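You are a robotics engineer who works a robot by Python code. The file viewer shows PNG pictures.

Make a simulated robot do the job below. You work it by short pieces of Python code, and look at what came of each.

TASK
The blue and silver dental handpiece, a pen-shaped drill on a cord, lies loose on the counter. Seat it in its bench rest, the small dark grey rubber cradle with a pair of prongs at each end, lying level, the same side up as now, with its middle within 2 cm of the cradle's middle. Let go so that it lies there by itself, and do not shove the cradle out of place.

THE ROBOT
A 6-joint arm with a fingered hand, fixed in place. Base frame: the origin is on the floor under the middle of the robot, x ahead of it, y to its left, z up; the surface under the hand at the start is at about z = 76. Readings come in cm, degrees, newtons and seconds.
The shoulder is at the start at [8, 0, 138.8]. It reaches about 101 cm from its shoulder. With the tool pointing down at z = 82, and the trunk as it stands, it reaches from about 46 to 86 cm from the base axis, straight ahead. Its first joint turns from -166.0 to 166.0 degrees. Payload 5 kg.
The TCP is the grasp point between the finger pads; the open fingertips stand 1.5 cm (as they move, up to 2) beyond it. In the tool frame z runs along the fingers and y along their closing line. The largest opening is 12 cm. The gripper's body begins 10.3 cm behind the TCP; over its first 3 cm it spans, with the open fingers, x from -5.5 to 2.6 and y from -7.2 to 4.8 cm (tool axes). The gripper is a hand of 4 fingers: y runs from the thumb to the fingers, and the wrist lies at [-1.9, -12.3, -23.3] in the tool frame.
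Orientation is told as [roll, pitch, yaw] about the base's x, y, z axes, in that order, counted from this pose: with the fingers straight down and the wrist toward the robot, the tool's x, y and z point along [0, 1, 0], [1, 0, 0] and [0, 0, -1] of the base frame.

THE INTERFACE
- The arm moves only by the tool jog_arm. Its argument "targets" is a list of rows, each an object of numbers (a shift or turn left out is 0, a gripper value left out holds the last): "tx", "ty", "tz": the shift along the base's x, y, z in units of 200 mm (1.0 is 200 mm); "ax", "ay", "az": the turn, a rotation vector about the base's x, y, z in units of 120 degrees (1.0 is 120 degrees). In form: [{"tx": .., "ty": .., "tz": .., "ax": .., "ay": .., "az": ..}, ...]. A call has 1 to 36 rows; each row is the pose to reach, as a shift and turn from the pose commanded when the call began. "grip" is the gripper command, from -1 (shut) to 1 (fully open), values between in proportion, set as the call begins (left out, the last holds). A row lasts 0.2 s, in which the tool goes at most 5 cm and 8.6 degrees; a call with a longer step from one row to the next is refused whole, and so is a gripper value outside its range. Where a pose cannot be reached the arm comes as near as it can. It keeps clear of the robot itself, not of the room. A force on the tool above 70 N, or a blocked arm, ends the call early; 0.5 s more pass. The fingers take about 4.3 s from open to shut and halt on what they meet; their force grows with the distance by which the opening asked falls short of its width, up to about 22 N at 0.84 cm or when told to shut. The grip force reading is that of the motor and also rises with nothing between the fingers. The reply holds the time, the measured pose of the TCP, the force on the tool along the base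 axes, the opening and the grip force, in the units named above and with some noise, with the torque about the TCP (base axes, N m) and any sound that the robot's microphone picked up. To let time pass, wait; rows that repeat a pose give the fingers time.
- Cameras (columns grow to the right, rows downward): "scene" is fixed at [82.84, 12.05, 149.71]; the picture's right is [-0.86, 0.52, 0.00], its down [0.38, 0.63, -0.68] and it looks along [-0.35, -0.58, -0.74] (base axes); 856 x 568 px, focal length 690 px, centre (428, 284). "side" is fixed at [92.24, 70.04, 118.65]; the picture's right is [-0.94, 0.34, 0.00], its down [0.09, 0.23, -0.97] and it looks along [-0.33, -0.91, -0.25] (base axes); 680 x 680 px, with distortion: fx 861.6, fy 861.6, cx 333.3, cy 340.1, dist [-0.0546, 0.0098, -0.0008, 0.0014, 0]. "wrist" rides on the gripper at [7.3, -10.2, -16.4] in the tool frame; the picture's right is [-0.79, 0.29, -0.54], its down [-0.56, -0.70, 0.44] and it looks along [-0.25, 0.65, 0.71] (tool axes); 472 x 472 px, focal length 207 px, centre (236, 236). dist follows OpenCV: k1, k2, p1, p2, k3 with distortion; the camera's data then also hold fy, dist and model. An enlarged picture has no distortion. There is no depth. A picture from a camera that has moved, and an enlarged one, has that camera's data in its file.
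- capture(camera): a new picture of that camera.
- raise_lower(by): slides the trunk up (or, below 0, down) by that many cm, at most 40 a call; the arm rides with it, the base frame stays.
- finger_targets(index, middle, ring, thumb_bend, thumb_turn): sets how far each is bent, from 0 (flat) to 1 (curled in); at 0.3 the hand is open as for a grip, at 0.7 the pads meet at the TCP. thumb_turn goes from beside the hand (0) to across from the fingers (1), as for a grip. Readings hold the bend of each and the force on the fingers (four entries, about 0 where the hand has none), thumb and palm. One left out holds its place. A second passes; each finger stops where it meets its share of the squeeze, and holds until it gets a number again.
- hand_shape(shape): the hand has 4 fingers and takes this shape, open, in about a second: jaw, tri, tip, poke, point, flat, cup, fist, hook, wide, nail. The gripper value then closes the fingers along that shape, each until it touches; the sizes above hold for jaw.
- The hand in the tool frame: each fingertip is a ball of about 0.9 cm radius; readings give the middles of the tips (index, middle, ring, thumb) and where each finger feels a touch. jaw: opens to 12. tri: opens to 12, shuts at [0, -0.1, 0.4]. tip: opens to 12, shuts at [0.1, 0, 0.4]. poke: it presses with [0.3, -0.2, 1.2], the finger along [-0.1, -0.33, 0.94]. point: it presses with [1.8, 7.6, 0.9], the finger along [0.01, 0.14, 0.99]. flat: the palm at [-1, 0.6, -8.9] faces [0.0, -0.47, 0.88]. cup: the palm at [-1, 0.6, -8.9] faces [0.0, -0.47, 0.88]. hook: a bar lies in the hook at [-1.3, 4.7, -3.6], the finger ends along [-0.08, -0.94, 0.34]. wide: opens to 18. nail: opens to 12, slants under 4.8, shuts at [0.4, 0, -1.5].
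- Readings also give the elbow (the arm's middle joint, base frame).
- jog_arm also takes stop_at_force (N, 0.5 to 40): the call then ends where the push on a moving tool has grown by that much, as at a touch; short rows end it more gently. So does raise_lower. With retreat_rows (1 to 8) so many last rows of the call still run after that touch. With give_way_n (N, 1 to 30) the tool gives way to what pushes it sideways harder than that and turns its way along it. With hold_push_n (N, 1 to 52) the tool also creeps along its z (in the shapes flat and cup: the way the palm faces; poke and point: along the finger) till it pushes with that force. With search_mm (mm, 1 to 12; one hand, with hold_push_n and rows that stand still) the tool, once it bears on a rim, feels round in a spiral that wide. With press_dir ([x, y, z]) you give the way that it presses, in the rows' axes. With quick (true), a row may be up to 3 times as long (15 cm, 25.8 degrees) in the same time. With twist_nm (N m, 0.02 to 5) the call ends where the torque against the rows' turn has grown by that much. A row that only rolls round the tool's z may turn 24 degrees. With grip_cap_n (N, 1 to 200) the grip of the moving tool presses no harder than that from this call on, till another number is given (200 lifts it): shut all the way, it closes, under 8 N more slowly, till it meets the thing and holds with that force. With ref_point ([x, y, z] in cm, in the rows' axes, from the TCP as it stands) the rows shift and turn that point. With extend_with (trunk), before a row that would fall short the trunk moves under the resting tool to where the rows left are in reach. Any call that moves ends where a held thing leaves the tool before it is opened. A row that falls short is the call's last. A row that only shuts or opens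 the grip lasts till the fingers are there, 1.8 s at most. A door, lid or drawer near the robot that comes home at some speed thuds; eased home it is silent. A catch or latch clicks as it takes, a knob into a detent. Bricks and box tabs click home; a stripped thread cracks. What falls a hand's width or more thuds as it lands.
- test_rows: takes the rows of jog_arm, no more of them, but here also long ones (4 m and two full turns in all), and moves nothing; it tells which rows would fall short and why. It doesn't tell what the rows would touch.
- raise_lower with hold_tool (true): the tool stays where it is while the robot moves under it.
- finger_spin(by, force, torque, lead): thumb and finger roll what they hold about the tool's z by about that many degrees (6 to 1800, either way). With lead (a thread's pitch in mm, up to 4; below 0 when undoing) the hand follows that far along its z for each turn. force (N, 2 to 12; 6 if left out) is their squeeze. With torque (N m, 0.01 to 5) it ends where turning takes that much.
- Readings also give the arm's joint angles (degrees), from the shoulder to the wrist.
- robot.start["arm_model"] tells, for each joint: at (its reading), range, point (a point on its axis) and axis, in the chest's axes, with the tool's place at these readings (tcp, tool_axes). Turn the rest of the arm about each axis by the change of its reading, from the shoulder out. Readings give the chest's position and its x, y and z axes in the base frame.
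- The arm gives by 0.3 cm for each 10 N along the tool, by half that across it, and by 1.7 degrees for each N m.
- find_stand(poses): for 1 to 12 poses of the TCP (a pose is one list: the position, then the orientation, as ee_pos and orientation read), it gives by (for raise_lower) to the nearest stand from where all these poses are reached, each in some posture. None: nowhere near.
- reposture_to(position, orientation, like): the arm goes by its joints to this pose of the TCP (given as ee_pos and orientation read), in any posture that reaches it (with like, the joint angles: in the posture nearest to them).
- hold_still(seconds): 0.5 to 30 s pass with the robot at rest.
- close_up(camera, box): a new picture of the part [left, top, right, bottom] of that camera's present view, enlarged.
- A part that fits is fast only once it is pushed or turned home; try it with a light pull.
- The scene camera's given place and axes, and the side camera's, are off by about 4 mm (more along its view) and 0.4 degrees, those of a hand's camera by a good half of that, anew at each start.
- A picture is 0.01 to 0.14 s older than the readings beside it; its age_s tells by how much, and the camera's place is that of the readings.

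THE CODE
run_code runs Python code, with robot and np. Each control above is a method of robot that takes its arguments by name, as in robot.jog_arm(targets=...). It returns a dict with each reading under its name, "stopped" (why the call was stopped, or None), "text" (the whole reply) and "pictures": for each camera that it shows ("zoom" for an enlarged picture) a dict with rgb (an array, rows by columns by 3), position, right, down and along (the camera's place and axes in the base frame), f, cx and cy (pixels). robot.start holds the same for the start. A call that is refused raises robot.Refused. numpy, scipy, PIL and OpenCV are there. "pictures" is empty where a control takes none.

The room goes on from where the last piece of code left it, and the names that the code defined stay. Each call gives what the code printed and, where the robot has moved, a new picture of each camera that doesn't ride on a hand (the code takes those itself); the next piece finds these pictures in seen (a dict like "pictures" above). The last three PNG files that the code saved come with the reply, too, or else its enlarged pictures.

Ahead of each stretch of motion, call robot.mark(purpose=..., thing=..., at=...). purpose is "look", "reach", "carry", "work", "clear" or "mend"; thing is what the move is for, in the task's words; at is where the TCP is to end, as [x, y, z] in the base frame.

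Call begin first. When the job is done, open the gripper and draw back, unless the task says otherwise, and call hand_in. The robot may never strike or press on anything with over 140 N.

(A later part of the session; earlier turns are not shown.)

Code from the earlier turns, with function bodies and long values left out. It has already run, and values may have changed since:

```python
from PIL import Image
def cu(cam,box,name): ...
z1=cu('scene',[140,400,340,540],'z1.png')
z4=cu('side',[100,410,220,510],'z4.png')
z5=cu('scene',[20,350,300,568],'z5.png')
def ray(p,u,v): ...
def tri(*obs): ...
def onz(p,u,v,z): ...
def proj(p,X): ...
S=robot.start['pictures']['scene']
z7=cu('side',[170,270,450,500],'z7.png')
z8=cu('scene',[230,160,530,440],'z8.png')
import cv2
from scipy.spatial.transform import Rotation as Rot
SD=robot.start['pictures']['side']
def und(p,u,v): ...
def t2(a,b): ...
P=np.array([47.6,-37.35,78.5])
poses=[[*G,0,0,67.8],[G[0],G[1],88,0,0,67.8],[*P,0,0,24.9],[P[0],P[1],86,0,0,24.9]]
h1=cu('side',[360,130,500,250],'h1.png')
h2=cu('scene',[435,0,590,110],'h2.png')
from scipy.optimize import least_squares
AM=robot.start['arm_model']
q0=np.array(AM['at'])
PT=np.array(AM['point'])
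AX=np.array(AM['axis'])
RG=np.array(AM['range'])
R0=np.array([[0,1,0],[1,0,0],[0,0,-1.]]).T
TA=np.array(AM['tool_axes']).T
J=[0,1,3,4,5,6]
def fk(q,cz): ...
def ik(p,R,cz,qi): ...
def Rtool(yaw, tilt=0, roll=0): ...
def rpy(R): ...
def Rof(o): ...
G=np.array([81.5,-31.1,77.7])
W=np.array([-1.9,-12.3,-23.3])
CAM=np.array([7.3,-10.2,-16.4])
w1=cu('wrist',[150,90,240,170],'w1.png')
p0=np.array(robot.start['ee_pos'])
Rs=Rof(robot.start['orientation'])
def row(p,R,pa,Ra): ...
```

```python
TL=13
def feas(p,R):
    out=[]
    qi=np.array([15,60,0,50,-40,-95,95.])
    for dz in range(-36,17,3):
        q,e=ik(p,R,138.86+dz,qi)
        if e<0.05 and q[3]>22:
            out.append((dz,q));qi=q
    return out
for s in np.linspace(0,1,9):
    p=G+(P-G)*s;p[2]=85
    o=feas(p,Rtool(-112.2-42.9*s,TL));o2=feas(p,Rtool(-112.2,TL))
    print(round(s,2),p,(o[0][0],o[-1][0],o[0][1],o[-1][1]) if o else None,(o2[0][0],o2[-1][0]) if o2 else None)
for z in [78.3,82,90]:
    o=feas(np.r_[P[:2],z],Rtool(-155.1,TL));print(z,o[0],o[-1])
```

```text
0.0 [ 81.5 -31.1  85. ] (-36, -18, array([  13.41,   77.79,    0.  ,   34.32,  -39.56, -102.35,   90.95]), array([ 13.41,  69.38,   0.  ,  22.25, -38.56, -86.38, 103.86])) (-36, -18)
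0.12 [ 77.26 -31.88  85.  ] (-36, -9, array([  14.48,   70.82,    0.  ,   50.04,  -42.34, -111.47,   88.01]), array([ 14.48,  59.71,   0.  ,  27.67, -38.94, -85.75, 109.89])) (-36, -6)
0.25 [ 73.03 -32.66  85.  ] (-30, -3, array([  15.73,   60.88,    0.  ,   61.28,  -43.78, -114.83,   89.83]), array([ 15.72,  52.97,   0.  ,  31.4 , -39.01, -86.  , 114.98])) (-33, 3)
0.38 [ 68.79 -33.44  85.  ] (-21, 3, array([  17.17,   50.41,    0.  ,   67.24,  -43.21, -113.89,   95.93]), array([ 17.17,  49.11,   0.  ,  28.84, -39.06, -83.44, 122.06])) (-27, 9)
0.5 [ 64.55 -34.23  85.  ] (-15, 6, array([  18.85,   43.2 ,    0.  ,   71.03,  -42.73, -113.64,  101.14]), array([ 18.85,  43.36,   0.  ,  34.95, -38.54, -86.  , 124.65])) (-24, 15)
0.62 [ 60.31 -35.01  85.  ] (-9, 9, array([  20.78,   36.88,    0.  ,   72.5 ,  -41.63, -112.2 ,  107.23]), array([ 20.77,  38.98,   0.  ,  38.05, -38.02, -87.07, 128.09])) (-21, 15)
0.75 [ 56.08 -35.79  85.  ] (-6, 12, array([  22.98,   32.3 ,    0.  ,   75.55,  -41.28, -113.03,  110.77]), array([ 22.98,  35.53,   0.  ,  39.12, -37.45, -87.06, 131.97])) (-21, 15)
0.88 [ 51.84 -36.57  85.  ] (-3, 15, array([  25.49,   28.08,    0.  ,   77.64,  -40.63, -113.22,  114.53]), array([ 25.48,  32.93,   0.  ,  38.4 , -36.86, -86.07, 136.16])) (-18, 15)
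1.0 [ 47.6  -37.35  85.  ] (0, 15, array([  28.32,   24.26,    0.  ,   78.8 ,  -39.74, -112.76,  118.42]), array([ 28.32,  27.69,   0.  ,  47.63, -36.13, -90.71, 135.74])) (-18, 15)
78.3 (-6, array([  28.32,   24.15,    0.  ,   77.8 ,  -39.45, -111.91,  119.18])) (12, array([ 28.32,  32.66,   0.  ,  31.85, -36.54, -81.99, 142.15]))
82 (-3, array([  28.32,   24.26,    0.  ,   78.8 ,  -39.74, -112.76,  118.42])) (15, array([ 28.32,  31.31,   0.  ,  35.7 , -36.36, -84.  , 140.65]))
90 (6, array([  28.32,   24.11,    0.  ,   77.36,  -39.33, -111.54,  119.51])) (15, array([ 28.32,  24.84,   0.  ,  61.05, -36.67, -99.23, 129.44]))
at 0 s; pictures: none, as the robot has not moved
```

```python
WR=robot.start['pictures']['wrist']
nW=np.array([-0.708,0.706,0]);pW=np.array([104.13,-32.4,76])
def onplane(p,u,v,n,p0_):
    o,d=ray(p,u,v);return o+d*((p0_-o)@n)/(d@n)
for uv in [(518,48),(561,116),(640,0)]: print('fixture',onplane(WR,uv[0]/2,uv[1]/2,nW,pW))
print('red sw',*tri((z7,294,348),(z8,437,315)))
print('red sw bottom',*tri((z7,290,372),(z8,434,336)))
print('green',*tri((z7,380,294),(z8,483,182)))
print('bath bottom corner',*tri((z7,260,456),(z8,418,407)))
print('bath top corner',*tri((z7,255,237),(z8,409,277)))
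print('bath far top corner',*tri((z7,398,172),(z8,490,70)))
print('jaw teeth',*tri((z7,443,463),(z8,592,429)),*tri((z7,372,488),(z8,544,493)))
def ease(n):
    t=np.linspace(0,1,n+1)[1:]
    v=np.minimum(1,np.minimum((np.arange(n)+0.7)/3,(n-np.arange(n)-0.3)/3));c=np.cumsum(v);return c/c[-1]
A=np.array([81.5,-31.1,111.5])
mid=np.array([58,-35,105.])
ss=ease(22)
path=[((1-s)**2*p0+2*s*(1-s)*mid+s*s*A,Rtool(-112.2*s,TL*s)) for s in ss]
rows=[row(p,R,p0,Rs) for p,R in path]
print(robot.test_rows(targets=rows)['text'])
q=q0
for p,R in path:
    q,e=ik(p,R,138.86,q);print(p,q,round(e,2),fk(q,138.86)[2][3])
```

```text
fixture [107.61 -28.91 106.53]
fixture [ 96.68 -39.88 106.46]
fixture [ 96.41 -40.14 119.37]
red sw [ 58.74 -38.95  82.51] [np.float64(0.1240688464766495), np.float64(0.12406884647663542)]
red sw bottom [ 59.21 -38.49  81.25] [np.float64(0.060026035318769266), np.float64(0.060026035318778204)]
green [ 50.42 -47.68  82.53] [np.float64(0.12797957135001778), np.float64(0.12797957135001808)]
bath bottom corner [ 61.43 -37.06  76.95] [np.float64(0.10729661384015769), np.float64(0.1072966138401681)]
bath top corner [ 61.51 -36.66  89.89] [np.float64(0.21076425749098632), np.float64(0.21076425749099378)]
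bath far top corner [ 48.26 -50.25  89.62] [np.float64(0.15641337813689196), np.float64(0.1564133781368951)]
jaw teeth [ 53.41 -29.09  78.34] [np.float64(0.11652926776071539), np.float64(0.11652926776070605)] [ 58.4  -26.59  78.48] [np.float64(0.08601282828446205), np.float64(0.08601282828445898)]
every row is in reach
fingertips at the last pose, as now bent (base frame): [[79.8, -37.7, 111.3], [77.8, -37.0, 110.7], [75.7, -36.1, 110.7], [84.2, -24.7, 111.3]]
[ 32.01 -50.33 102.54] [  77.36   32.41    0.     98.32   39.91 -114.38  -53.61] 0.0 [ 13.49 -24.46 106.58]
[ 33.56 -49.43 102.69] [  75.45   31.3     0.    100.71   38.37 -113.15  -49.12] 0.0 [ 14.14 -23.65 106.1 ]
[ 36.01 -48.05 102.95] [  72.23   29.76    0.    104.07   35.45 -111.24  -42.11] 0.0 [ 15.19 -22.42 105.45]
[ 38.72 -46.57 103.26] [  68.39   28.42    0.    107.16   31.58 -109.25  -34.46] 0.0 [ 16.39 -21.16 104.91]
[ 41.41 -45.15 103.59] [  64.31   27.46    0.    109.58   27.13 -107.45  -26.89] 0.0 [ 17.63 -19.99 104.53]
[ 44.09 -43.79 103.93] [  60.02   26.91    0.    111.3    22.18 -105.89  -19.41] 0.0 [ 18.93 -18.93 104.32]
[ 46.75 -42.5  104.3 ] [  55.6    26.78    0.    112.3    16.86 -104.6   -11.99] 0.0 [ 20.31 -17.96 104.27]
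[ 49.39 -41.27 104.7 ] [  51.12   27.06    0.    112.56   11.27 -103.58   -4.63] 0.0 [ 21.78 -17.08 104.38]
[ 52.02 -40.1  105.11] [  46.67   27.77    0.    112.07    5.54 -102.83    2.64] 0.0 [ 23.36 -16.26 104.65]
[ 54.63 -38.99 105.54] [  42.33   28.88    0.    110.82   -0.19 -102.34    9.85] 0.0 [ 25.04 -15.5  105.09]
[ 57.22 -37.95 106.  ] [  38.18   30.4     0.    108.81   -5.82 -102.05   16.98] 0.0 [ 26.81 -14.77 105.72]
[ 59.79 -36.97 106.47] [  34.27   32.3     0.    106.03  -11.23 -101.94   24.08] 0.0 [ 28.67 -14.06 106.53]
[ 62.35 -36.06 106.97] [  30.66   34.56    0.    102.48  -16.34 -101.95   31.16] 0.0 [ 30.6  -13.38 107.54]
[ 64.89 -35.2  107.49] [  27.37   37.2     0.     98.14  -21.06 -102.05   38.3 ] 0.0 [ 32.59 -12.71 108.78]
[ 67.42 -34.41 108.02] [  24.42   40.2     0.     92.98  -25.34 -102.18   45.53] 0.0 [ 34.61 -12.06 110.27]
[ 69.93 -33.68 108.58] [  21.79   43.6     0.     86.93  -29.13 -102.29   52.95] 0.0 [ 36.66 -11.43 112.06]
[ 72.42 -33.02 109.17] [  19.49   47.45    0.     79.86  -32.39 -102.3    60.63] 0.0 [ 38.73 -10.85 114.19]
[ 74.9  -32.41 109.77] [  17.48   51.87    0.     71.49  -35.05 -102.07   68.72] 0.0 [ 40.82 -10.31 116.78]
[ 77.36 -31.87 110.39] [  15.76   57.11    0.     61.32  -37.07 -101.36   77.44] 0.0 [ 42.92  -9.82 120.01]
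[ 79.56 -31.44 110.97] [ 14.43  63.01   0.    49.52 -38.27 -99.83  86.22] 0.0 [ 44.83  -9.45 123.85]
[ 80.93 -31.2  111.34] [ 13.69  67.93   0.    39.45 -38.68 -97.83  92.69] 0.0 [ 46.06  -9.24 127.16]
[ 81.5 -31.1 111.5] [ 13.41  70.57   0.    33.96 -38.76 -96.46  95.81] 0.0 [ 46.59  -9.17 128.98]
at 0 s; pictures: scene, side
```

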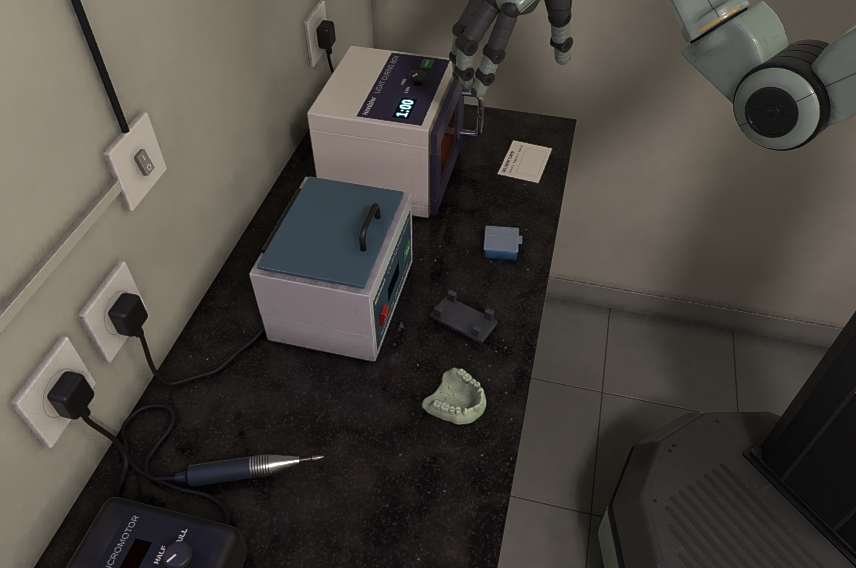

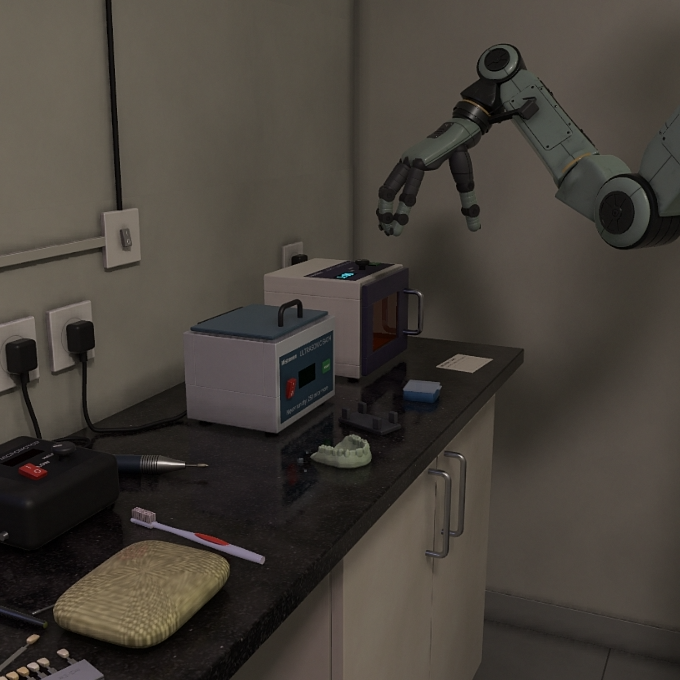

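```python
robot.mark(purpose='reach',thing='dental handpiece',at=[81.5,-31.1,77.8])
r=robot.hand_shape(shape='tri');print(r['text'])
r=robot.jog_arm(targets=rows,grip=-0.15);print(r['text'])
pc,Rc=path[-1]
```

```text
t: 0.9
ee_pos: [31.37, -50.71, 102.48]
orientation: [0.0, 0.0, -0.1]
ft_force: [-0.3, -0.1, 0.6]
torque: [-0.03, -0.01, 0.01]
finger_gap: 11.84
grasp_force: 0.1
shape: tri
bend: [0.31, 0.3, 0.94, 0.3, 0.97]
finger forces: [0.0, 0.0, 0.0, 0.0, 0.1, 0.1]
fingertips: [[1.1, 6.84, 0.37], [-1.05, 7.01, 0.44], [-3.27, -0.88, -6.31], [0.0, -7.04, 0.16]]
joint angles: [78.1, 32.9, 0.0, 97.5, 40.5, -115.0, -55.3]
elbow: [12.89, -24.95, 107.02]
trunk travel left (down, up): [-66.7, 17.3]
chest position: [0.1, -0.07, 138.86]
chest axes: [[1.0, 0.0, 0.0], [0.0, 1.0, 0.0002], [0.0, -0.0002, 1.0]]
t: 5.8
ee_pos: [81.47, -31.05, 111.55]
orientation: [12.9, -0.1, -111.8]
ft_force: [-0.2, 0.1, -0.5]
torque: [-0.03, 0.0, 0.0]
finger_gap: 5.02
grasp_force: 0.0
shape: tri
bend: [0.53, 0.53, 0.95, 0.53, 1.0]
finger forces: [0.0, 0.0, 0.0, 0.1, 0.0, 0.1]
fingertips: [[1.18, 3.42, 0.49], [-1.26, 3.42, 0.45], [-3.23, -0.84, -6.52], [0.02, -3.5, 0.39]]
joint angles: [13.4, 70.4, 0.0, 34.5, -38.9, -96.7, 95.3]
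elbow: [46.57, -9.42, 129.03]
joints allow a turn about the tool's z of: [0.0, -160.0]
trunk travel left (down, up): [-66.7, 17.3]
chest position: [0.1, -0.07, 138.86]
chest axes: [[1.0, 0.0, 0.0], [0.0, 1.0, 0.0002], [0.0, -0.0002, 1.0]]
at 6 s; pictures: scene, side
```

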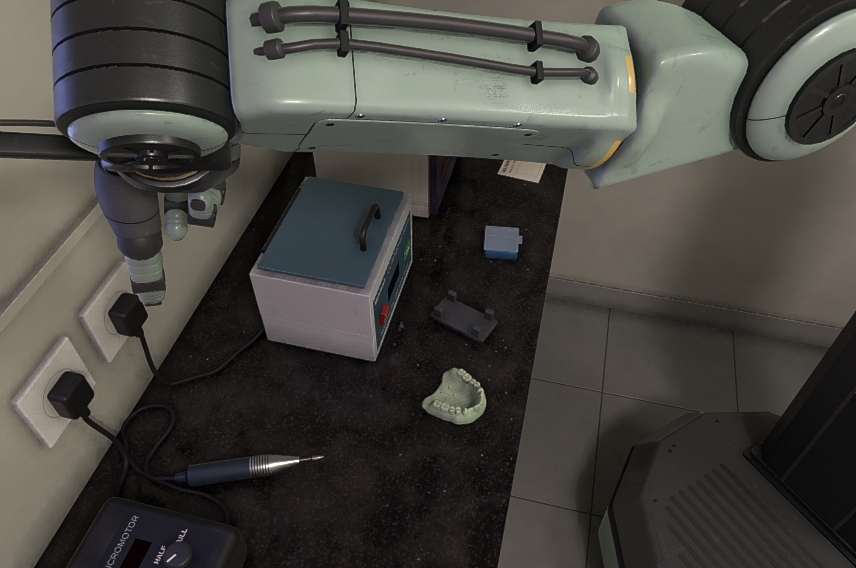

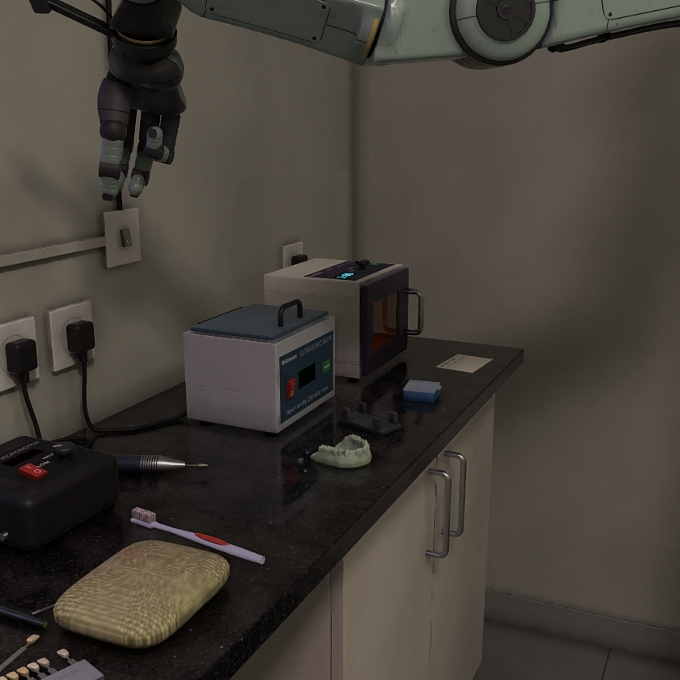

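```python
def cap(cam,name=None,sc=2):
    p=robot.capture(camera=cam)['pictures'][cam]
    if name: Image.fromarray(p['rgb']).resize((p['rgb'].shape[1]*sc,p['rgb'].shape[0]*sc),Image.BICUBIC).save(name)
    return p
def cu(cam,box,name=None):
    p=robot.close_up(camera=cam,box=[int(round(b)) for b in box])['pictures']['zoom']
    if name: Image.fromarray(p['rgb']).save(name)
    return p
def cuat(cam,X,half,name=None):
    p=cap(cam);u,v=proj(p,X);H,Wd=p['rgb'].shape[:2]
    u=np.clip(u,half,Wd-half);v=np.clip(v,half,H-half)
    return cu(cam,[u-half,v-half,u+half,v+half],name)
wA=cuat('wrist',G,55,'wA.png')
r=robot.raise_lower(by=-28);print(r['text'])
wB=cuat('wrist',G,100,'wB.png')
sB=cuat('side',[81,-31,80.5],60,'sB.png')
rB=r
```

```text
t: 10.1
ee_pos: [81.52, -31.19, 83.65]
orientation: [12.9, -0.1, -111.8]
ft_force: [0.5, 0.2, -0.3]
torque: [0.04, 0.01, 0.01]
finger_gap: 5.02
grasp_force: 0.0
shape: tri
bend: [0.53, 0.53, 0.95, 0.53, 1.0]
finger forces: [0.1, 0.0, 0.0, 0.0, 0.0, 0.0]
fingertips: [[1.18, 3.42, 0.49], [-1.26, 3.42, 0.45], [-3.23, -0.84, -6.52], [0.02, -3.5, 0.39]]
joint angles: [13.4, 70.5, 0.0, 34.4, -38.8, -96.6, 95.2]
elbow: [46.81, -9.15, 101.09]
trunk travel left (down, up): [-38.7, 45.3]
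chest position: [-0.09, 0.01, 110.79]
chest axes: [[1.0, 0.0, 0.0001], [0.0, 1.0, 0.0], [-0.0001, 0.0, 1.0]]
at 10 s; pictures: scene, side, wA.png, wB.png, sB.png
```

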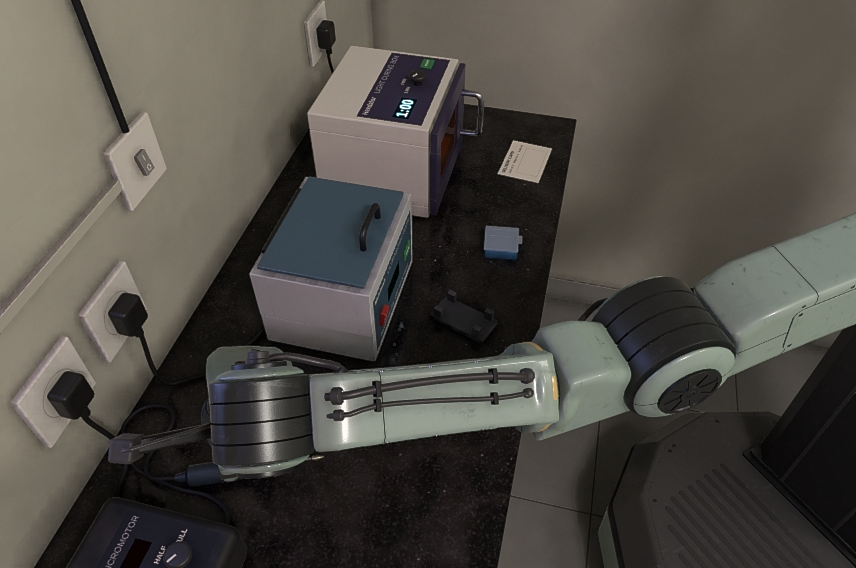

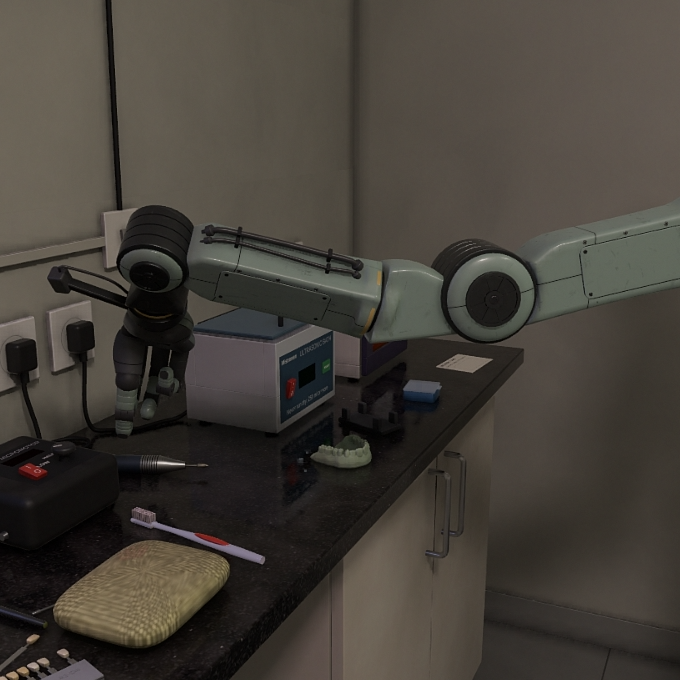

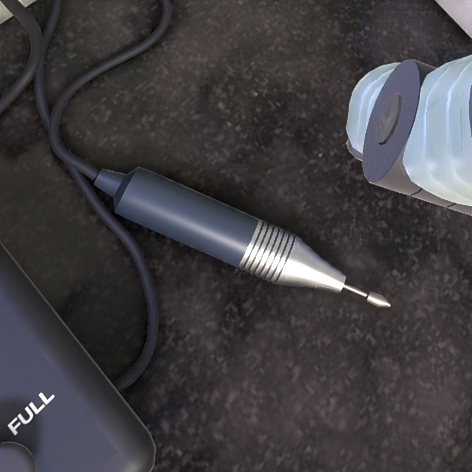

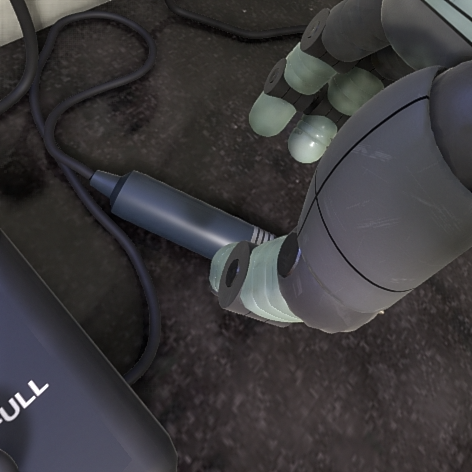

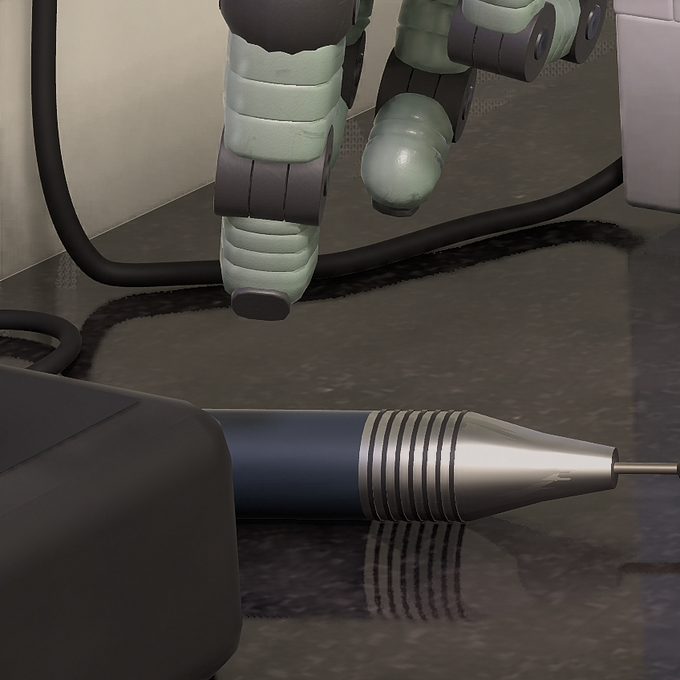

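```python
def tips(r): 
    return np.array(r['ee_pos'])+np.array(r['fingertips'])@Rof(r['orientation']).T
T=tips(rB);print(T)
for n,p in [('sB',sB),('wB',wB)]:
    print(n,[proj(p,t) for t in T],[round(p['f']/((t-p['position'])@p['along']),1) for t in T])
T0=tips(robot.start)
for n,p in [('h1',h1),('h2',h2)]:
    print(n,[proj(p,t) for t in T0],[round(p['f']/((t-p['position'])@p['along']),1) for t in T0])
print('relief',*tri((wA,96,177),(wB,92,178),(z1,163,317)),*tri((wB,92,178),(w1,293,277)))
print('tip',*tri((wA,390,306),(z4,611,369)),*tri((wA,390,306),(w1,87,308)))
for z in [77.2,77.45]:
    print(z,onz(wA,96,177,z),onz(wB,92,178,z),onz(wA,390,306,z),onz(wB,384,313,z),onz(wA,249,244,z))
```

```text
[[ 81.42 -34.83  83.44]
 [ 79.2  -33.95  82.94]
 [ 77.56 -28.69  89.28]
 [ 82.92 -27.98  83.27]]
sB [array([297.2 , 154.34]), array([404.14, 176.81]), array([502.29, -38.21]), array([265.79, 270.15])] [np.float64(44.6), np.float64(44.6), np.float64(47.1), np.float64(47.6)]
wB [array([273.23, 115.15]), array([314.33, 142.88]), array([456.2 , 198.07]), array([244.5 , 266.43])] [np.float64(21.6), np.float64(21.0), np.float64(30.6), np.float64(26.6)]
h1 [array([180.69, 540.79]), array([151.82, 537.09]), array([125.01, 513.01]), array([557.16, 514.72])] [np.float64(31.7), np.float64(31.3), np.float64(30.8), np.float64(30.5)]
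h2 [array([250.67, 479.13]), array([199.96, 442.53]), array([152.58, 382.52]), array([681.38, 307.31])] [np.float64(41.2), np.float64(40.6), np.float64(40.2), np.float64(38.9)]
relief [ 88.7  -33.81  77.42] [np.float64(0.06089936105517572), np.float64(0.19244855053573154), np.float64(0.2077851155271246)] [ 88.86 -33.95  77.02] [np.float64(0.12566947807643797), np.float64(0.12566947807644954)]
tip [ 73.21 -27.68  77.47] [np.float64(0.11553532892220285), np.float64(0.11553532892221055)] [ 73.21 -27.66  77.14] [np.float64(0.06529297277661596), np.float64(0.06529297277661088)]
77.2 [ 88.76 -33.89  77.2 ] [ 88.82 -33.74  77.2 ] [ 73.25 -27.71  77.2 ] [ 73.32 -27.63  77.2 ] [ 80.81 -30.73  77.2 ]
77.45 [ 88.76 -33.84  77.45] [ 88.82 -33.63  77.45] [ 73.32 -27.69  77.45] [ 73.48 -27.58  77.45] [ 80.85 -30.69  77.45]
at 10 s; pictures: none, as the robot has not moved
```

```python
pc=pc+[0,0,-28]
def go(path,**kw):
    global pc,Rc
    r=robot.jog_arm(targets=[row(p,R,pc,Rc) for p,R in path],**kw)
    if r['stopped']: pc,Rc=np.array(r['ee_pos']),Rof(r['orientation'])
    else: pc,Rc=np.array(path[-1][0]),path[-1][1]
    return r
d=np.array([-0.05,0.12,-5.85])
r=go([(pc+d*s,Rc) for s in ease(9)],stop_at_force=4);print(r['text'])
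if not r['stopped']:
    r=go([(pc,Rc)]*2,grip=-1,grip_cap_n=15);print(r['text'])
wC=cuat('wrist',G,110,'wC.png')
sC=cuat('side',[80,-31,79.5],60,'sC.png')
rC=r;print(tips(r))
```

```text
t: 12.8
ee_pos: [81.47, -31.02, 77.69]
orientation: [12.9, -0.1, -111.8]
ft_force: [0.4, 0.1, 2.0]
torque: [-0.06, 0.06, 0.01]
finger_gap: 5.03
grasp_force: 0.1
shape: tri
bend: [0.53, 0.53, 0.95, 0.53, 1.0]
finger forces: [0.1, 1.8, 0.0, 0.0, 0.0, 0.0]
fingertips: [[1.18, 3.42, 0.49], [-1.26, 3.42, 0.45], [-3.23, -0.84, -6.52], [0.02, -3.5, 0.39]]
touch: [-, [-1.69, 3.2, 1.43], -, -]
joint angles: [13.3, 68.2, 0.0, 29.6, -38.6, -91.1, 99.7]
elbow: [46.16, -9.09, 99.24]
joints allow a turn about the tool's z of: [0.0, -160.0]
trunk travel left (down, up): [-38.7, 45.3]
chest position: [-0.08, -0.0, 110.79]
chest axes: [[1.0, 0.0, 0.0], [0.0, 1.0, 0.0], [0.0, 0.0, 1.0]]
t: 15.1
ee_pos: [81.48, -31.07, 77.72]
orientation: [12.9, -0.2, -111.8]
ft_force: [0.1, -2.1, 1.1]
mean force: [-0.22, -0.89, 2.02]
torque: [-0.04, 0.06, -0.02]
finger_gap: 1.92
grasp_force: 15.1
shape: tri
bend: [0.64, 0.64, 1.0, 0.63, 1.0]
finger forces: [8.8, 7.3, 0.0, 0.0, 13.6, 0.0]
fingertips: [[1.15, 1.7, 0.49], [-1.18, 1.79, 0.38], [-3.28, -0.67, -7.44], [-0.04, -2.03, 0.28]]
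touch: [[1.18, 1.12, 0.55], [-1.28, 1.25, 0.66], -, [0.03, -1.24, 0.32]]
joint angles: [13.3, 68.2, 0.0, 29.6, -38.6, -91.1, 99.8]
elbow: [46.18, -8.96, 99.09]
joints allow a turn about the tool's z of: [0.0, -160.0]
trunk travel left (down, up): [-38.7, 45.3]
chest position: [-0.09, -0.0, 110.79]
chest axes: [[1.0, 0.0, 0.0001], [0.0, 1.0, 0.0001], [-0.0001, -0.0001, 1.0]]
[[ 81.99 -33.11  77.51]
 [ 79.83 -32.34  77.09]
 [ 77.23 -28.62  84.24]
 [ 82.26 -29.19  77.43]]
at 15 s; pictures: scene, side, wC.png, sC.png
```

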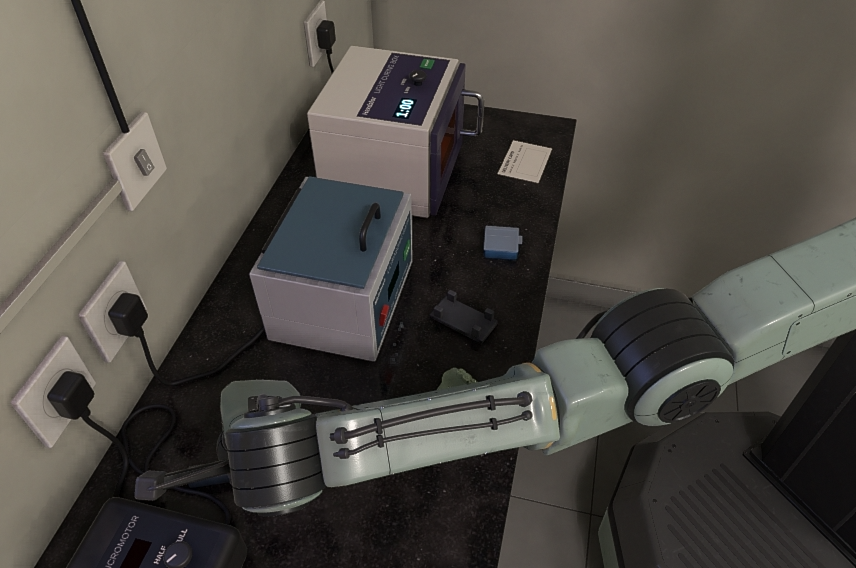

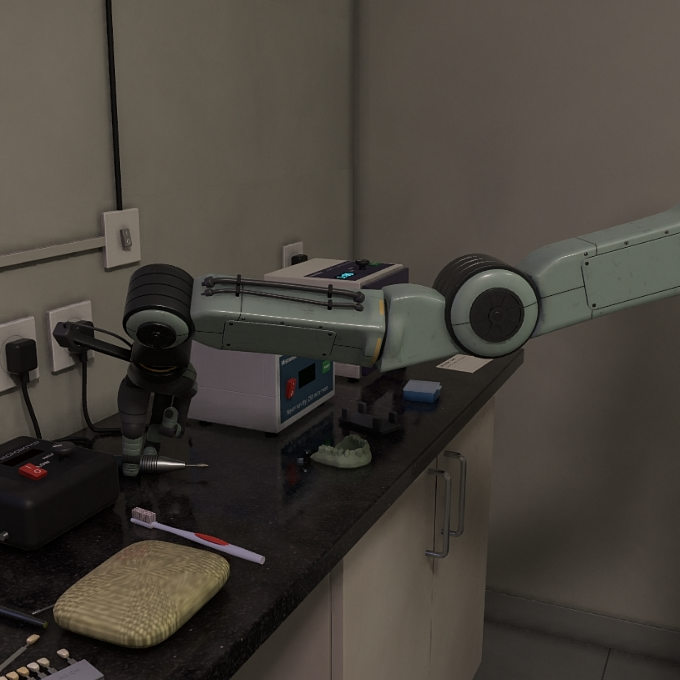

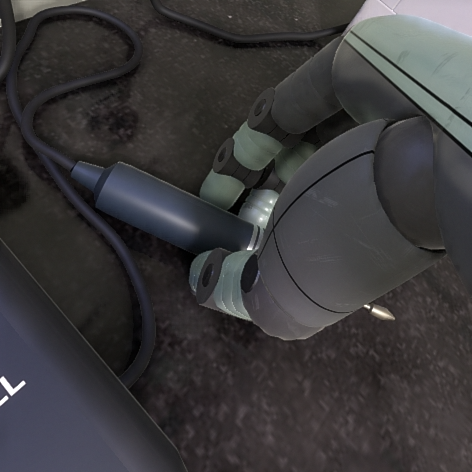

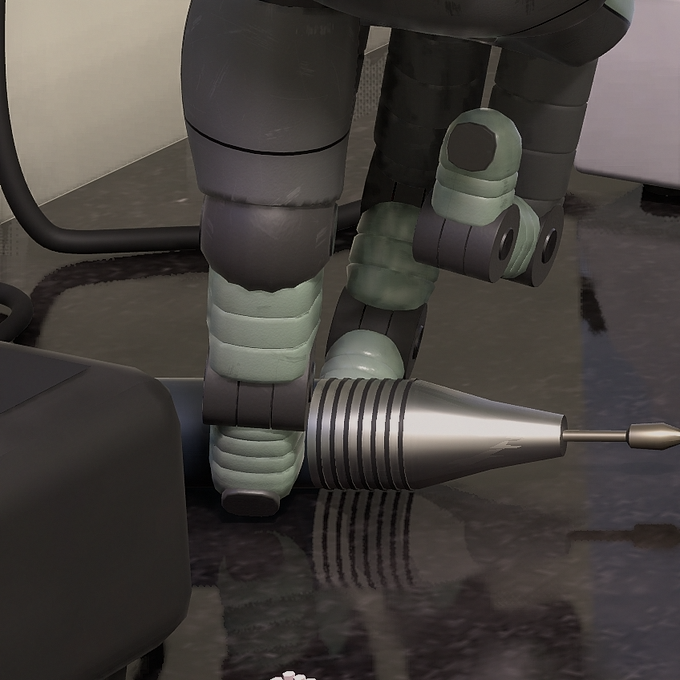

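```python
robot.mark(purpose='carry',thing='dental handpiece',at=[47.6,-37.3,78.4])
r=robot.raise_lower(by=7);print(r['text']);pc=pc+[0,0,7]
rD=r
wD=cuat('wrist',np.array(r['ee_pos']),110,'wD.png')
sD=cuat('side',[81,-31,83],85,'sD.png')
```

```text
t: 16.5
ee_pos: [81.42, -30.89, 84.5]
orientation: [12.8, -0.1, -111.8]
ft_force: [-0.2, 0.4, -1.9]
torque: [0.01, 0.0, -0.01]
finger_gap: 1.82
grasp_force: 14.9
shape: tri
bend: [0.64, 0.64, 1.0, 0.63, 1.0]
finger forces: [7.9, 5.3, 0.0, 0.0, 13.2, 0.0]
fingertips: [[1.06, 1.8, 0.5], [-1.18, 1.79, 0.38], [-3.31, -0.59, -7.7], [-0.04, -2.03, 0.28]]
touch: [[1.19, 1.09, 0.53], [-1.2, 1.09, 0.39], -, [-0.03, -1.29, 0.34]]
joint angles: [13.3, 68.0, 0.0, 29.7, -38.5, -91.1, 99.7]
elbow: [46.38, -9.2, 106.32]
trunk travel left (down, up): [-45.7, 38.3]
chest position: [0.05, 0.03, 117.87]
chest axes: [[1.0, 0.0, -0.0008], [0.0, 1.0, 0.0003], [0.0008, -0.0003, 1.0]]
at 17 s; pictures: scene, side, wD.png, sD.png
```

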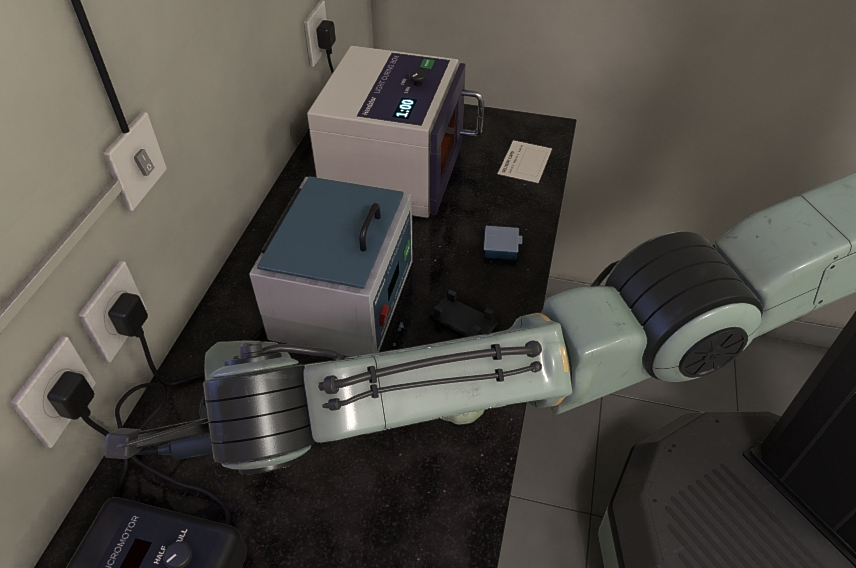

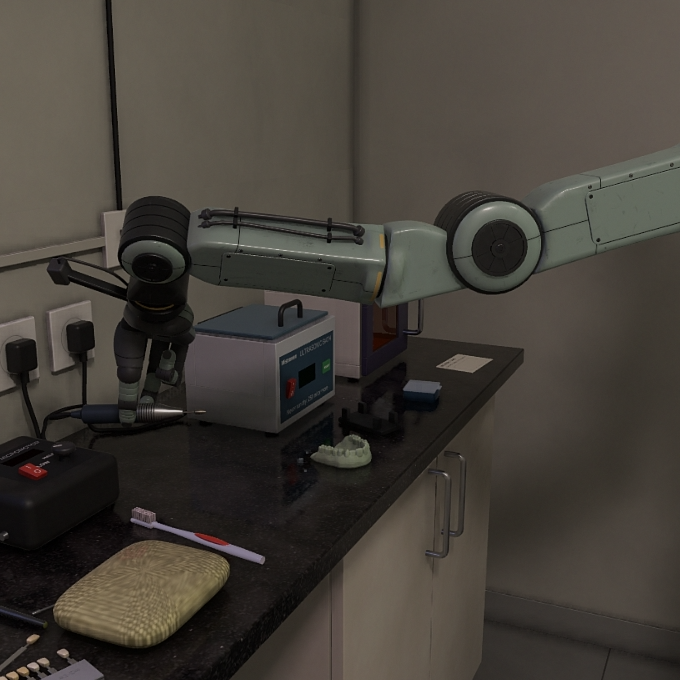

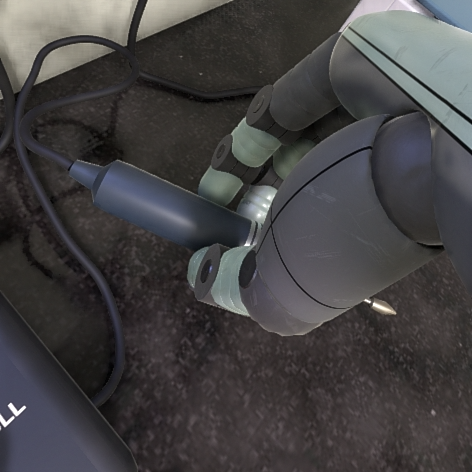

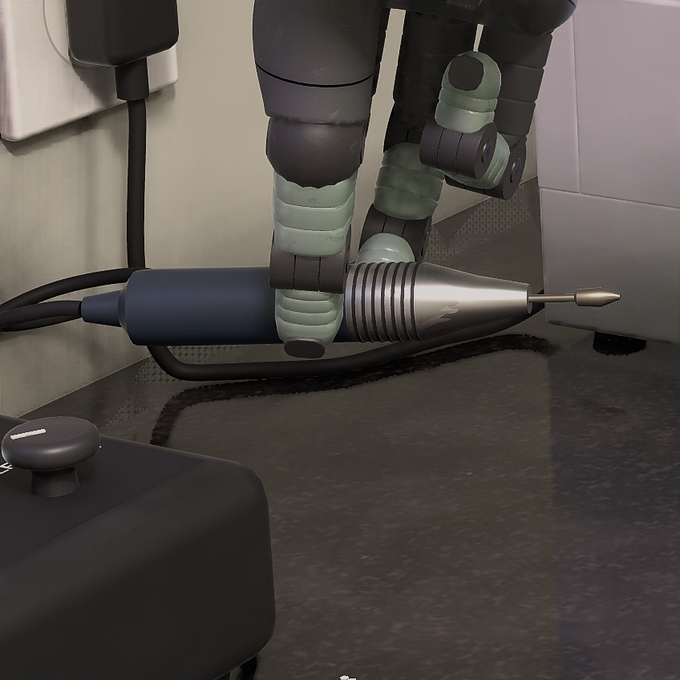

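```python
def inhand(r,wp,sp,wrel,wtip,srel,stip):
    a,e1=tri((wp,*wrel),(sp,*srel));b,e2=tri((wp,*wtip),(sp,*stip))
    d=b-a;L=np.linalg.norm(d);d/=L
    R=Rof(r['orientation']);p=np.array(r['ee_pos'])
    print('relief',a,round(e1[0],2),'tip',b,round(e2[0],2),'L',L.round(2),'head',np.degrees(np.arctan2(d[1],d[0])).round(1),'pitch',np.degrees(np.arcsin(d[2])).round(1))
    print('tool',R.T@(a-p),R.T@(b-p))
    return R.T@(a-p),R.T@(b-p)
relT,tipT=inhand(rD,wD,sD,(72,166),(397,314),(82,309),(620,297))
print('before lift',onz(wC,73,168,77.3),onz(wC,395,319,77.3))
def bez(Pts,s):
    Pts=[np.array(x,float) for x in Pts]
    while len(Pts)>1: Pts=[a*(1-s)+b*s for a,b in zip(Pts[:-1],Pts[1:])]
    return Pts[0]
BATH=np.array([[61.5,-36.8],[48.2,-50.2],[59,-61],[72.2,-47.5]])
def dbath(x):
    best=1e9
    for i in range(4):
        a,b=BATH[i],BATH[(i+1)%4];t=np.clip((x[:2]-a)@(b-a)/((b-a)@(b-a)),0,1);best=min(best,np.linalg.norm(x[:2]-a-t*(b-a)))
    return round(best,1)
CP=[pc,[66,-26,84.6],[48,-24,84],[46.6,-35.2,82.2]]
for s in np.linspace(0,1,13):
    p=bez(CP,s);R=Rtool(-112.2-42.9*s**1.3,TL+2*s)
    o=feas(p,R)
    print(round(s,2),p,'rel',p+R@relT,dbath(p+R@relT),'tip',dbath(p+R@tipT),'knuck',[dbath(p+R@np.array(k)) for k in [(3,5.5,-4),(-6,5.5,-4)]],'cord',np.linalg.norm(p+R@relT-[85.7,-24.84,78.3]).round(1),(o[0][0],o[-1][0]))
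```

```text
relief [ 88.69 -33.74  83.94] 0.15 tip [ 73.16 -27.76  84.33] 0.15 L 16.65 head 158.9 pitch 1.3
tool [ 7.49 -0.05  2.28] [-8.65  0.16 -1.79]
before lift [ 88.97 -33.74  77.3 ] [ 73.45 -27.73  77.3 ]
0.0 [ 81.45 -30.98  84.65] rel [ 88.7  -33.88  84.12] 21.4 tip 14.6 knuck [np.float64(13.9), np.float64(10.5)] cord 11.2 (-36, -18)
0.08 [ 77.55 -29.8   84.63] rel [ 84.71 -32.92  84.12] 19.2 tip 13.1 knuck [np.float64(11.9), np.float64(8.7)] cord 10.0 (-36, -6)
0.17 [ 73.6  -28.79  84.58] rel [ 80.63 -32.21  84.09] 16.8 tip 12.5 knuck [np.float64(9.6), np.float64(7.1)] cord 10.7 (-30, 0)
0.25 [ 69.68 -27.96  84.5 ] rel [ 76.53 -31.74  84.04] 14.2 tip 13.0 knuck [np.float64(7.3), np.float64(7.4)] cord 12.8 (-21, 6)
0.33 [ 65.86 -27.37  84.39] rel [ 72.48 -31.53  83.95] 11.5 tip 14.4 knuck [np.float64(4.8), np.float64(9.5)] cord 15.9 (-15, 12)
0.42 [ 62.19 -27.05  84.25] rel [ 68.56 -31.59  83.84] 8.7 tip 16.2 knuck [np.float64(4.3), np.float64(12.3)] cord 19.2 (-12, 15)
0.5 [ 58.76 -27.02  84.08] rel [ 64.81 -31.97  83.69] 5.9 tip 18.1 knuck [np.float64(6.4), np.float64(15.1)] cord 22.7 (-9, 15)
0.58 [ 55.61 -27.34  83.87] rel [ 61.32 -32.68  83.5 ] 4.1 tip 19.8 knuck [np.float64(8.8), np.float64(17.5)] cord 26.1 (-6, 15)
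0.67 [ 52.82 -28.02  83.62] rel [ 58.15 -33.76  83.27] 4.5 tip 21.2 knuck [np.float64(10.7), np.float64(19.4)] cord 29.4 (-3, 15)
0.75 [ 50.46 -29.12  83.34] rel [ 55.35 -35.22  83.01] 5.5 tip 22.0 knuck [np.float64(12.0), np.float64(20.7)] cord 32.4 (-3, 15)
0.83 [ 48.59 -30.65  83.  ] rel [ 53.01 -37.11  82.7 ] 5.8 tip 22.2 knuck [np.float64(12.7), np.float64(21.3)] cord 35.2 (-3, 15)
0.92 [ 47.28 -32.67  82.63] rel [ 51.18 -39.46  82.34] 5.5 tip 21.5 knuck [np.float64(12.7), np.float64(21.1)] cord 37.7 (-3, 15)
1.0 [ 46.6 -35.2  82.2] rel [ 49.94 -42.28  81.94] 4.3 tip 20.0 knuck [np.float64(11.9), np.float64(20.0)] cord 39.9 (-3, 15)
at 17 s; pictures: none, as the robot has not moved
```

```python
CP=[pc.copy(),[66,-24,84.6],[48.5,-22.5,84],[47.2,-33.3,82.3]]
def cp(s): return bez(CP,s),Rtool(-112.2-43.6*s**1.3,TL+1.3*s)
s1=0.22
o=feas(*cp(s1));print(o[0],o[-1])
path1=[cp(s1*s) for s in ease(7)]
t=robot.test_rows(targets=[row(p,R,pc,Rc) for p,R in path1])['text'];print(t)
assert 'every row is in reach' in t
r=go(path1);print(r['stopped'],r['ee_pos'],r['ft_force'],r['joint angles'],r['finger forces'])
r=robot.raise_lower(by=21,hold_tool=True);print(r['text'])
path2=[cp(s1+(1-s1)*s) for s in ease(18)]
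t=robot.test_rows(targets=[row(p,R,pc,Rc) for p,R in path2])['text'];print(t,pc)
if 'every row is in reach' in t and not r['stopped'] and np.linalg.norm(np.array(r['ee_pos'])-pc)<0.8:
    r=go(path2);print(r['text'])
rE=r
wE=cuat('wrist',np.array(r['ee_pos']),130,'wE.png')
sE=cuat('side',np.array(r['ee_pos'])+[0,0,-1.5],60,'sE.png')
cE=cu('scene',[180,260,560,540],'cE.png')
```

```text
(-24, array([  11.75,   49.38,    0.  ,   73.93,  -43.98, -115.  ,   88.68])) (6, array([ 11.75,  46.79,   0.  ,  27.25, -40.14, -77.42, 121.31]))
every row is in reach
fingertips at the last pose, as now bent (base frame): [[71.3, -29.4, 84.3], [69.4, -28.3, 83.9], [67.0, -24.3, 91.3], [72.2, -25.5, 84.3]]
None [71.26, -27.08, 84.55] [-0.1, 0.2, -3.0] [11.6, 47.3, 0.0, 72.9, -43.2, -112.6, 90.8] [8.0, 5.6, 0.1, 0.0, 13.4, 0.1]
t: 22.0
ee_pos: [71.19, -27.28, 84.41]
orientation: [13.2, -0.1, -117.9]
ft_force: [0.7, 0.0, -1.5]
torque: [0.01, -0.01, 0.01]
finger_gap: 1.78
grasp_force: 15.4
shape: tri
bend: [0.64, 0.64, 1.0, 0.64, 1.0]
finger forces: [7.5, 5.6, 0.0, 0.0, 13.1, 0.0]
fingertips: [[1.01, 1.72, 0.5], [-1.18, 1.79, 0.38], [-3.26, -0.51, -7.79], [0.0, -2.03, 0.28]]
touch: [[1.08, 1.16, 0.51], [-1.18, 1.1, 0.41], -, [0.02, -1.26, 0.4]]
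joint angles: [11.6, 41.7, 0.0, 47.6, -39.2, -89.1, 111.3]
elbow: [37.14, -6.13, 111.12]
trunk travel left (down, up): [-66.7, 17.3]
chest position: [-0.02, -0.11, 138.78]
chest axes: [[1.0, 0.0, -0.0003], [0.0, 1.0, 0.0002], [0.0003, -0.0002, 1.0]]
every row is in reach
fingertips at the last pose, as now bent (base frame): [[46.1, -35.1, 82.1], [45.1, -33.0, 81.7], [45.6, -28.4, 89.1], [49.0, -32.4, 82.0]] [ 71.15 -27.24  84.53]
t: 25.9
ee_pos: [47.22, -33.32, 82.35]
orientation: [14.3, -0.4, -155.7]
ft_force: [0.0, 0.5, -2.0]
torque: [0.02, 0.0, 0.1]
finger_gap: 1.83
grasp_force: 15.0
shape: tri
bend: [0.64, 0.64, 1.0, 0.63, 1.0]
finger forces: [8.2, 6.0, 0.0, 0.0, 14.9, 0.0]
fingertips: [[1.01, 1.72, 0.5], [-1.04, 1.87, 0.42], [-3.26, -0.51, -7.79], [-0.06, -1.99, 0.32]]
touch: [[1.05, 1.02, 0.52], [-1.09, 1.32, 0.3], -, [-0.02, -1.27, 0.42]]
joint angles: [24.1, 20.3, 0.0, 80.2, -39.4, -113.0, 124.5]
elbow: [24.21, -7.44, 102.07]
joints allow a turn about the tool's z of: [0.0, -240.0]
trunk travel left (down, up): [-66.7, 17.3]
chest position: [-0.02, -0.11, 138.77]
chest axes: [[1.0, 0.0, -0.0003], [0.0, 1.0, 0.0001], [0.0003, -0.0001, 1.0]]
at 26 s; pictures: scene, side, wE.png, sE.png, cE.png
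```

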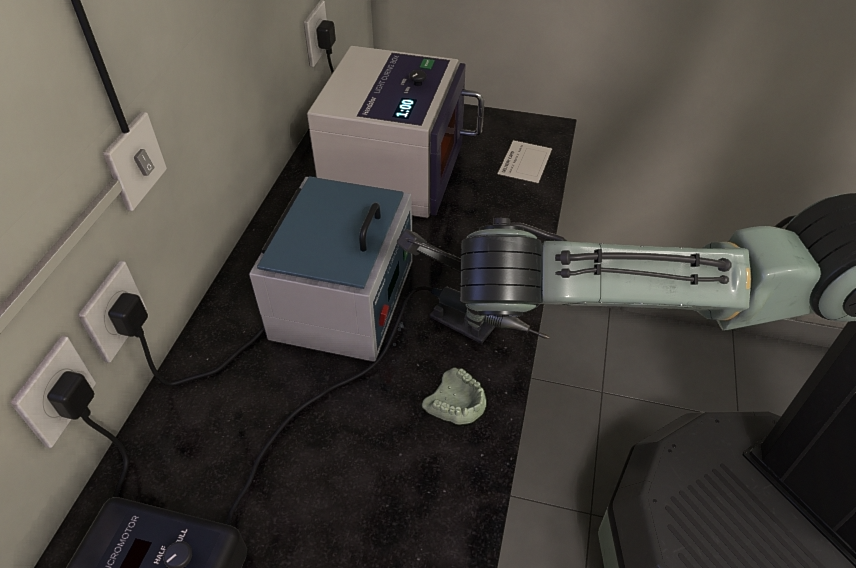

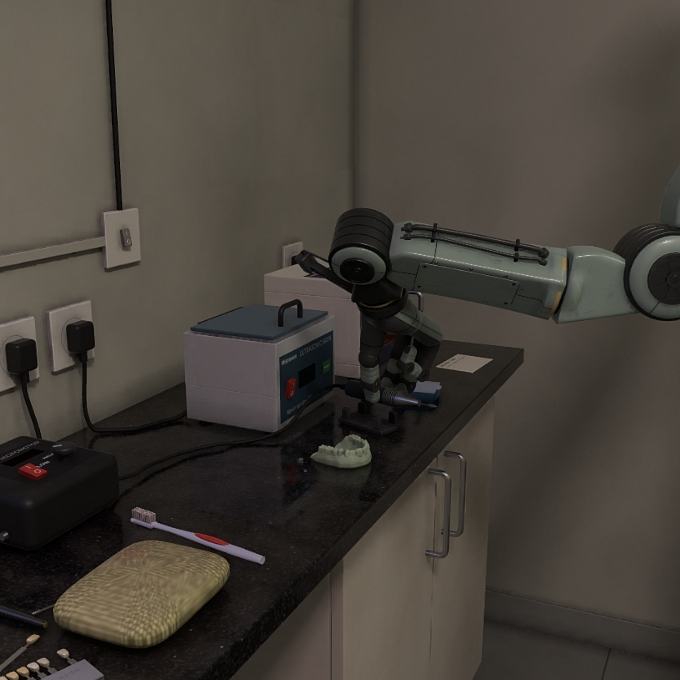

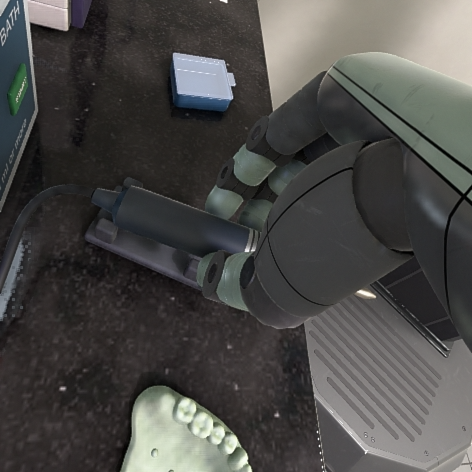

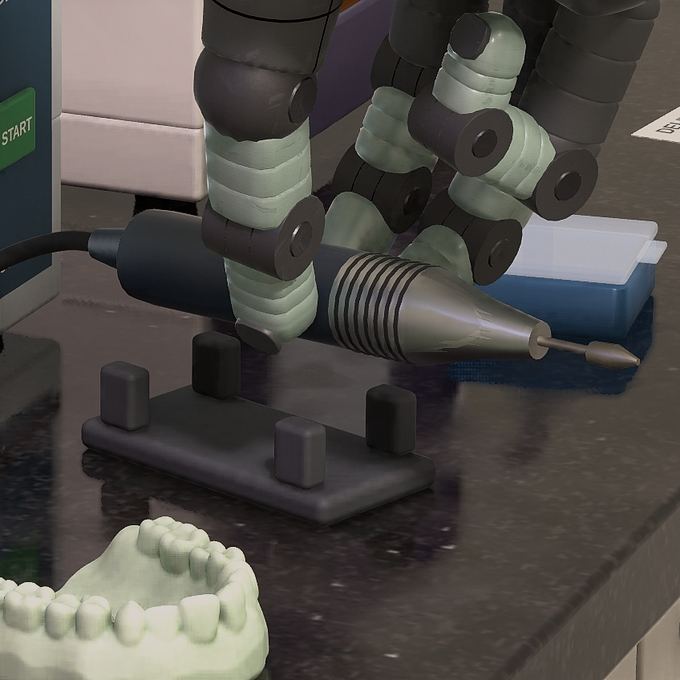

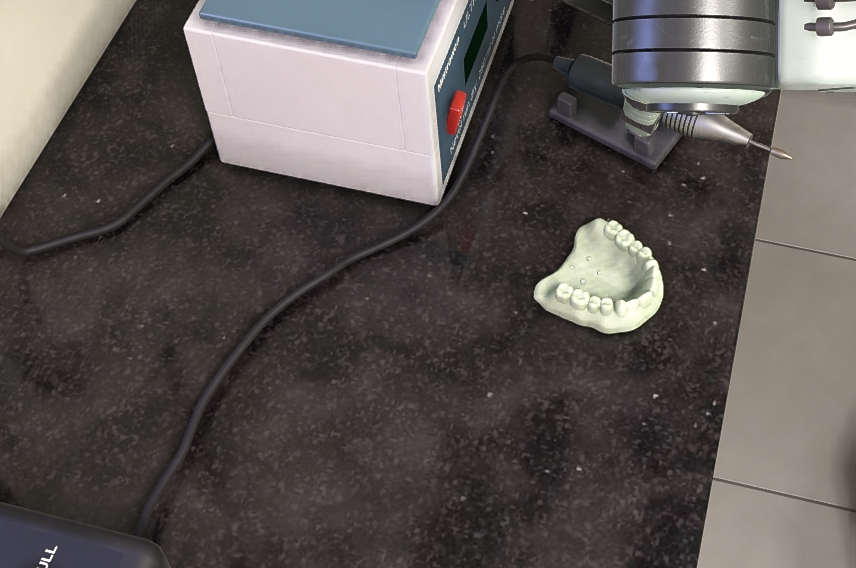

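```python
def bright(p,name,g=0.6,sc=1):
    im=(255*(p['rgb']/255.)**g).astype(np.uint8)
    Image.fromarray(im).resize((im.shape[1]*sc,im.shape[0]*sc),Image.BICUBIC).save(name)
cF=cu('scene',[415,265,560,361]);bright(cF,'cF.png')
wF=cuat('wrist',[49,-38,79],55);bright(wF,'wF.png',sc=2)
relT,tipT=inhand(rE,wE,sE,(95,196),(376,296),(92,243),(638,362))
print(tri((cE,555,62),(sE,92,243)),tri((cE,792,158),(sE,638,362)))
```

```text
relief [ 51.28 -39.71  81.84] 0.0 tip [ 43.2  -25.52  82.24] 0.07 L 16.33 head 119.7 pitch 1.4
tool [ 7.14 -1.08  2.34] [-8.52  0.46 -2.06]
(array([ 51.02, -39.97,  81.78]), [np.float64(0.1611089548406219), np.float64(0.1611089548406165)]) (array([ 43.04, -25.36,  82.38]), [np.float64(0.16998863884209314), np.float64(0.16998863884208082)])
at 26 s; pictures: cF.png, wF.png
```

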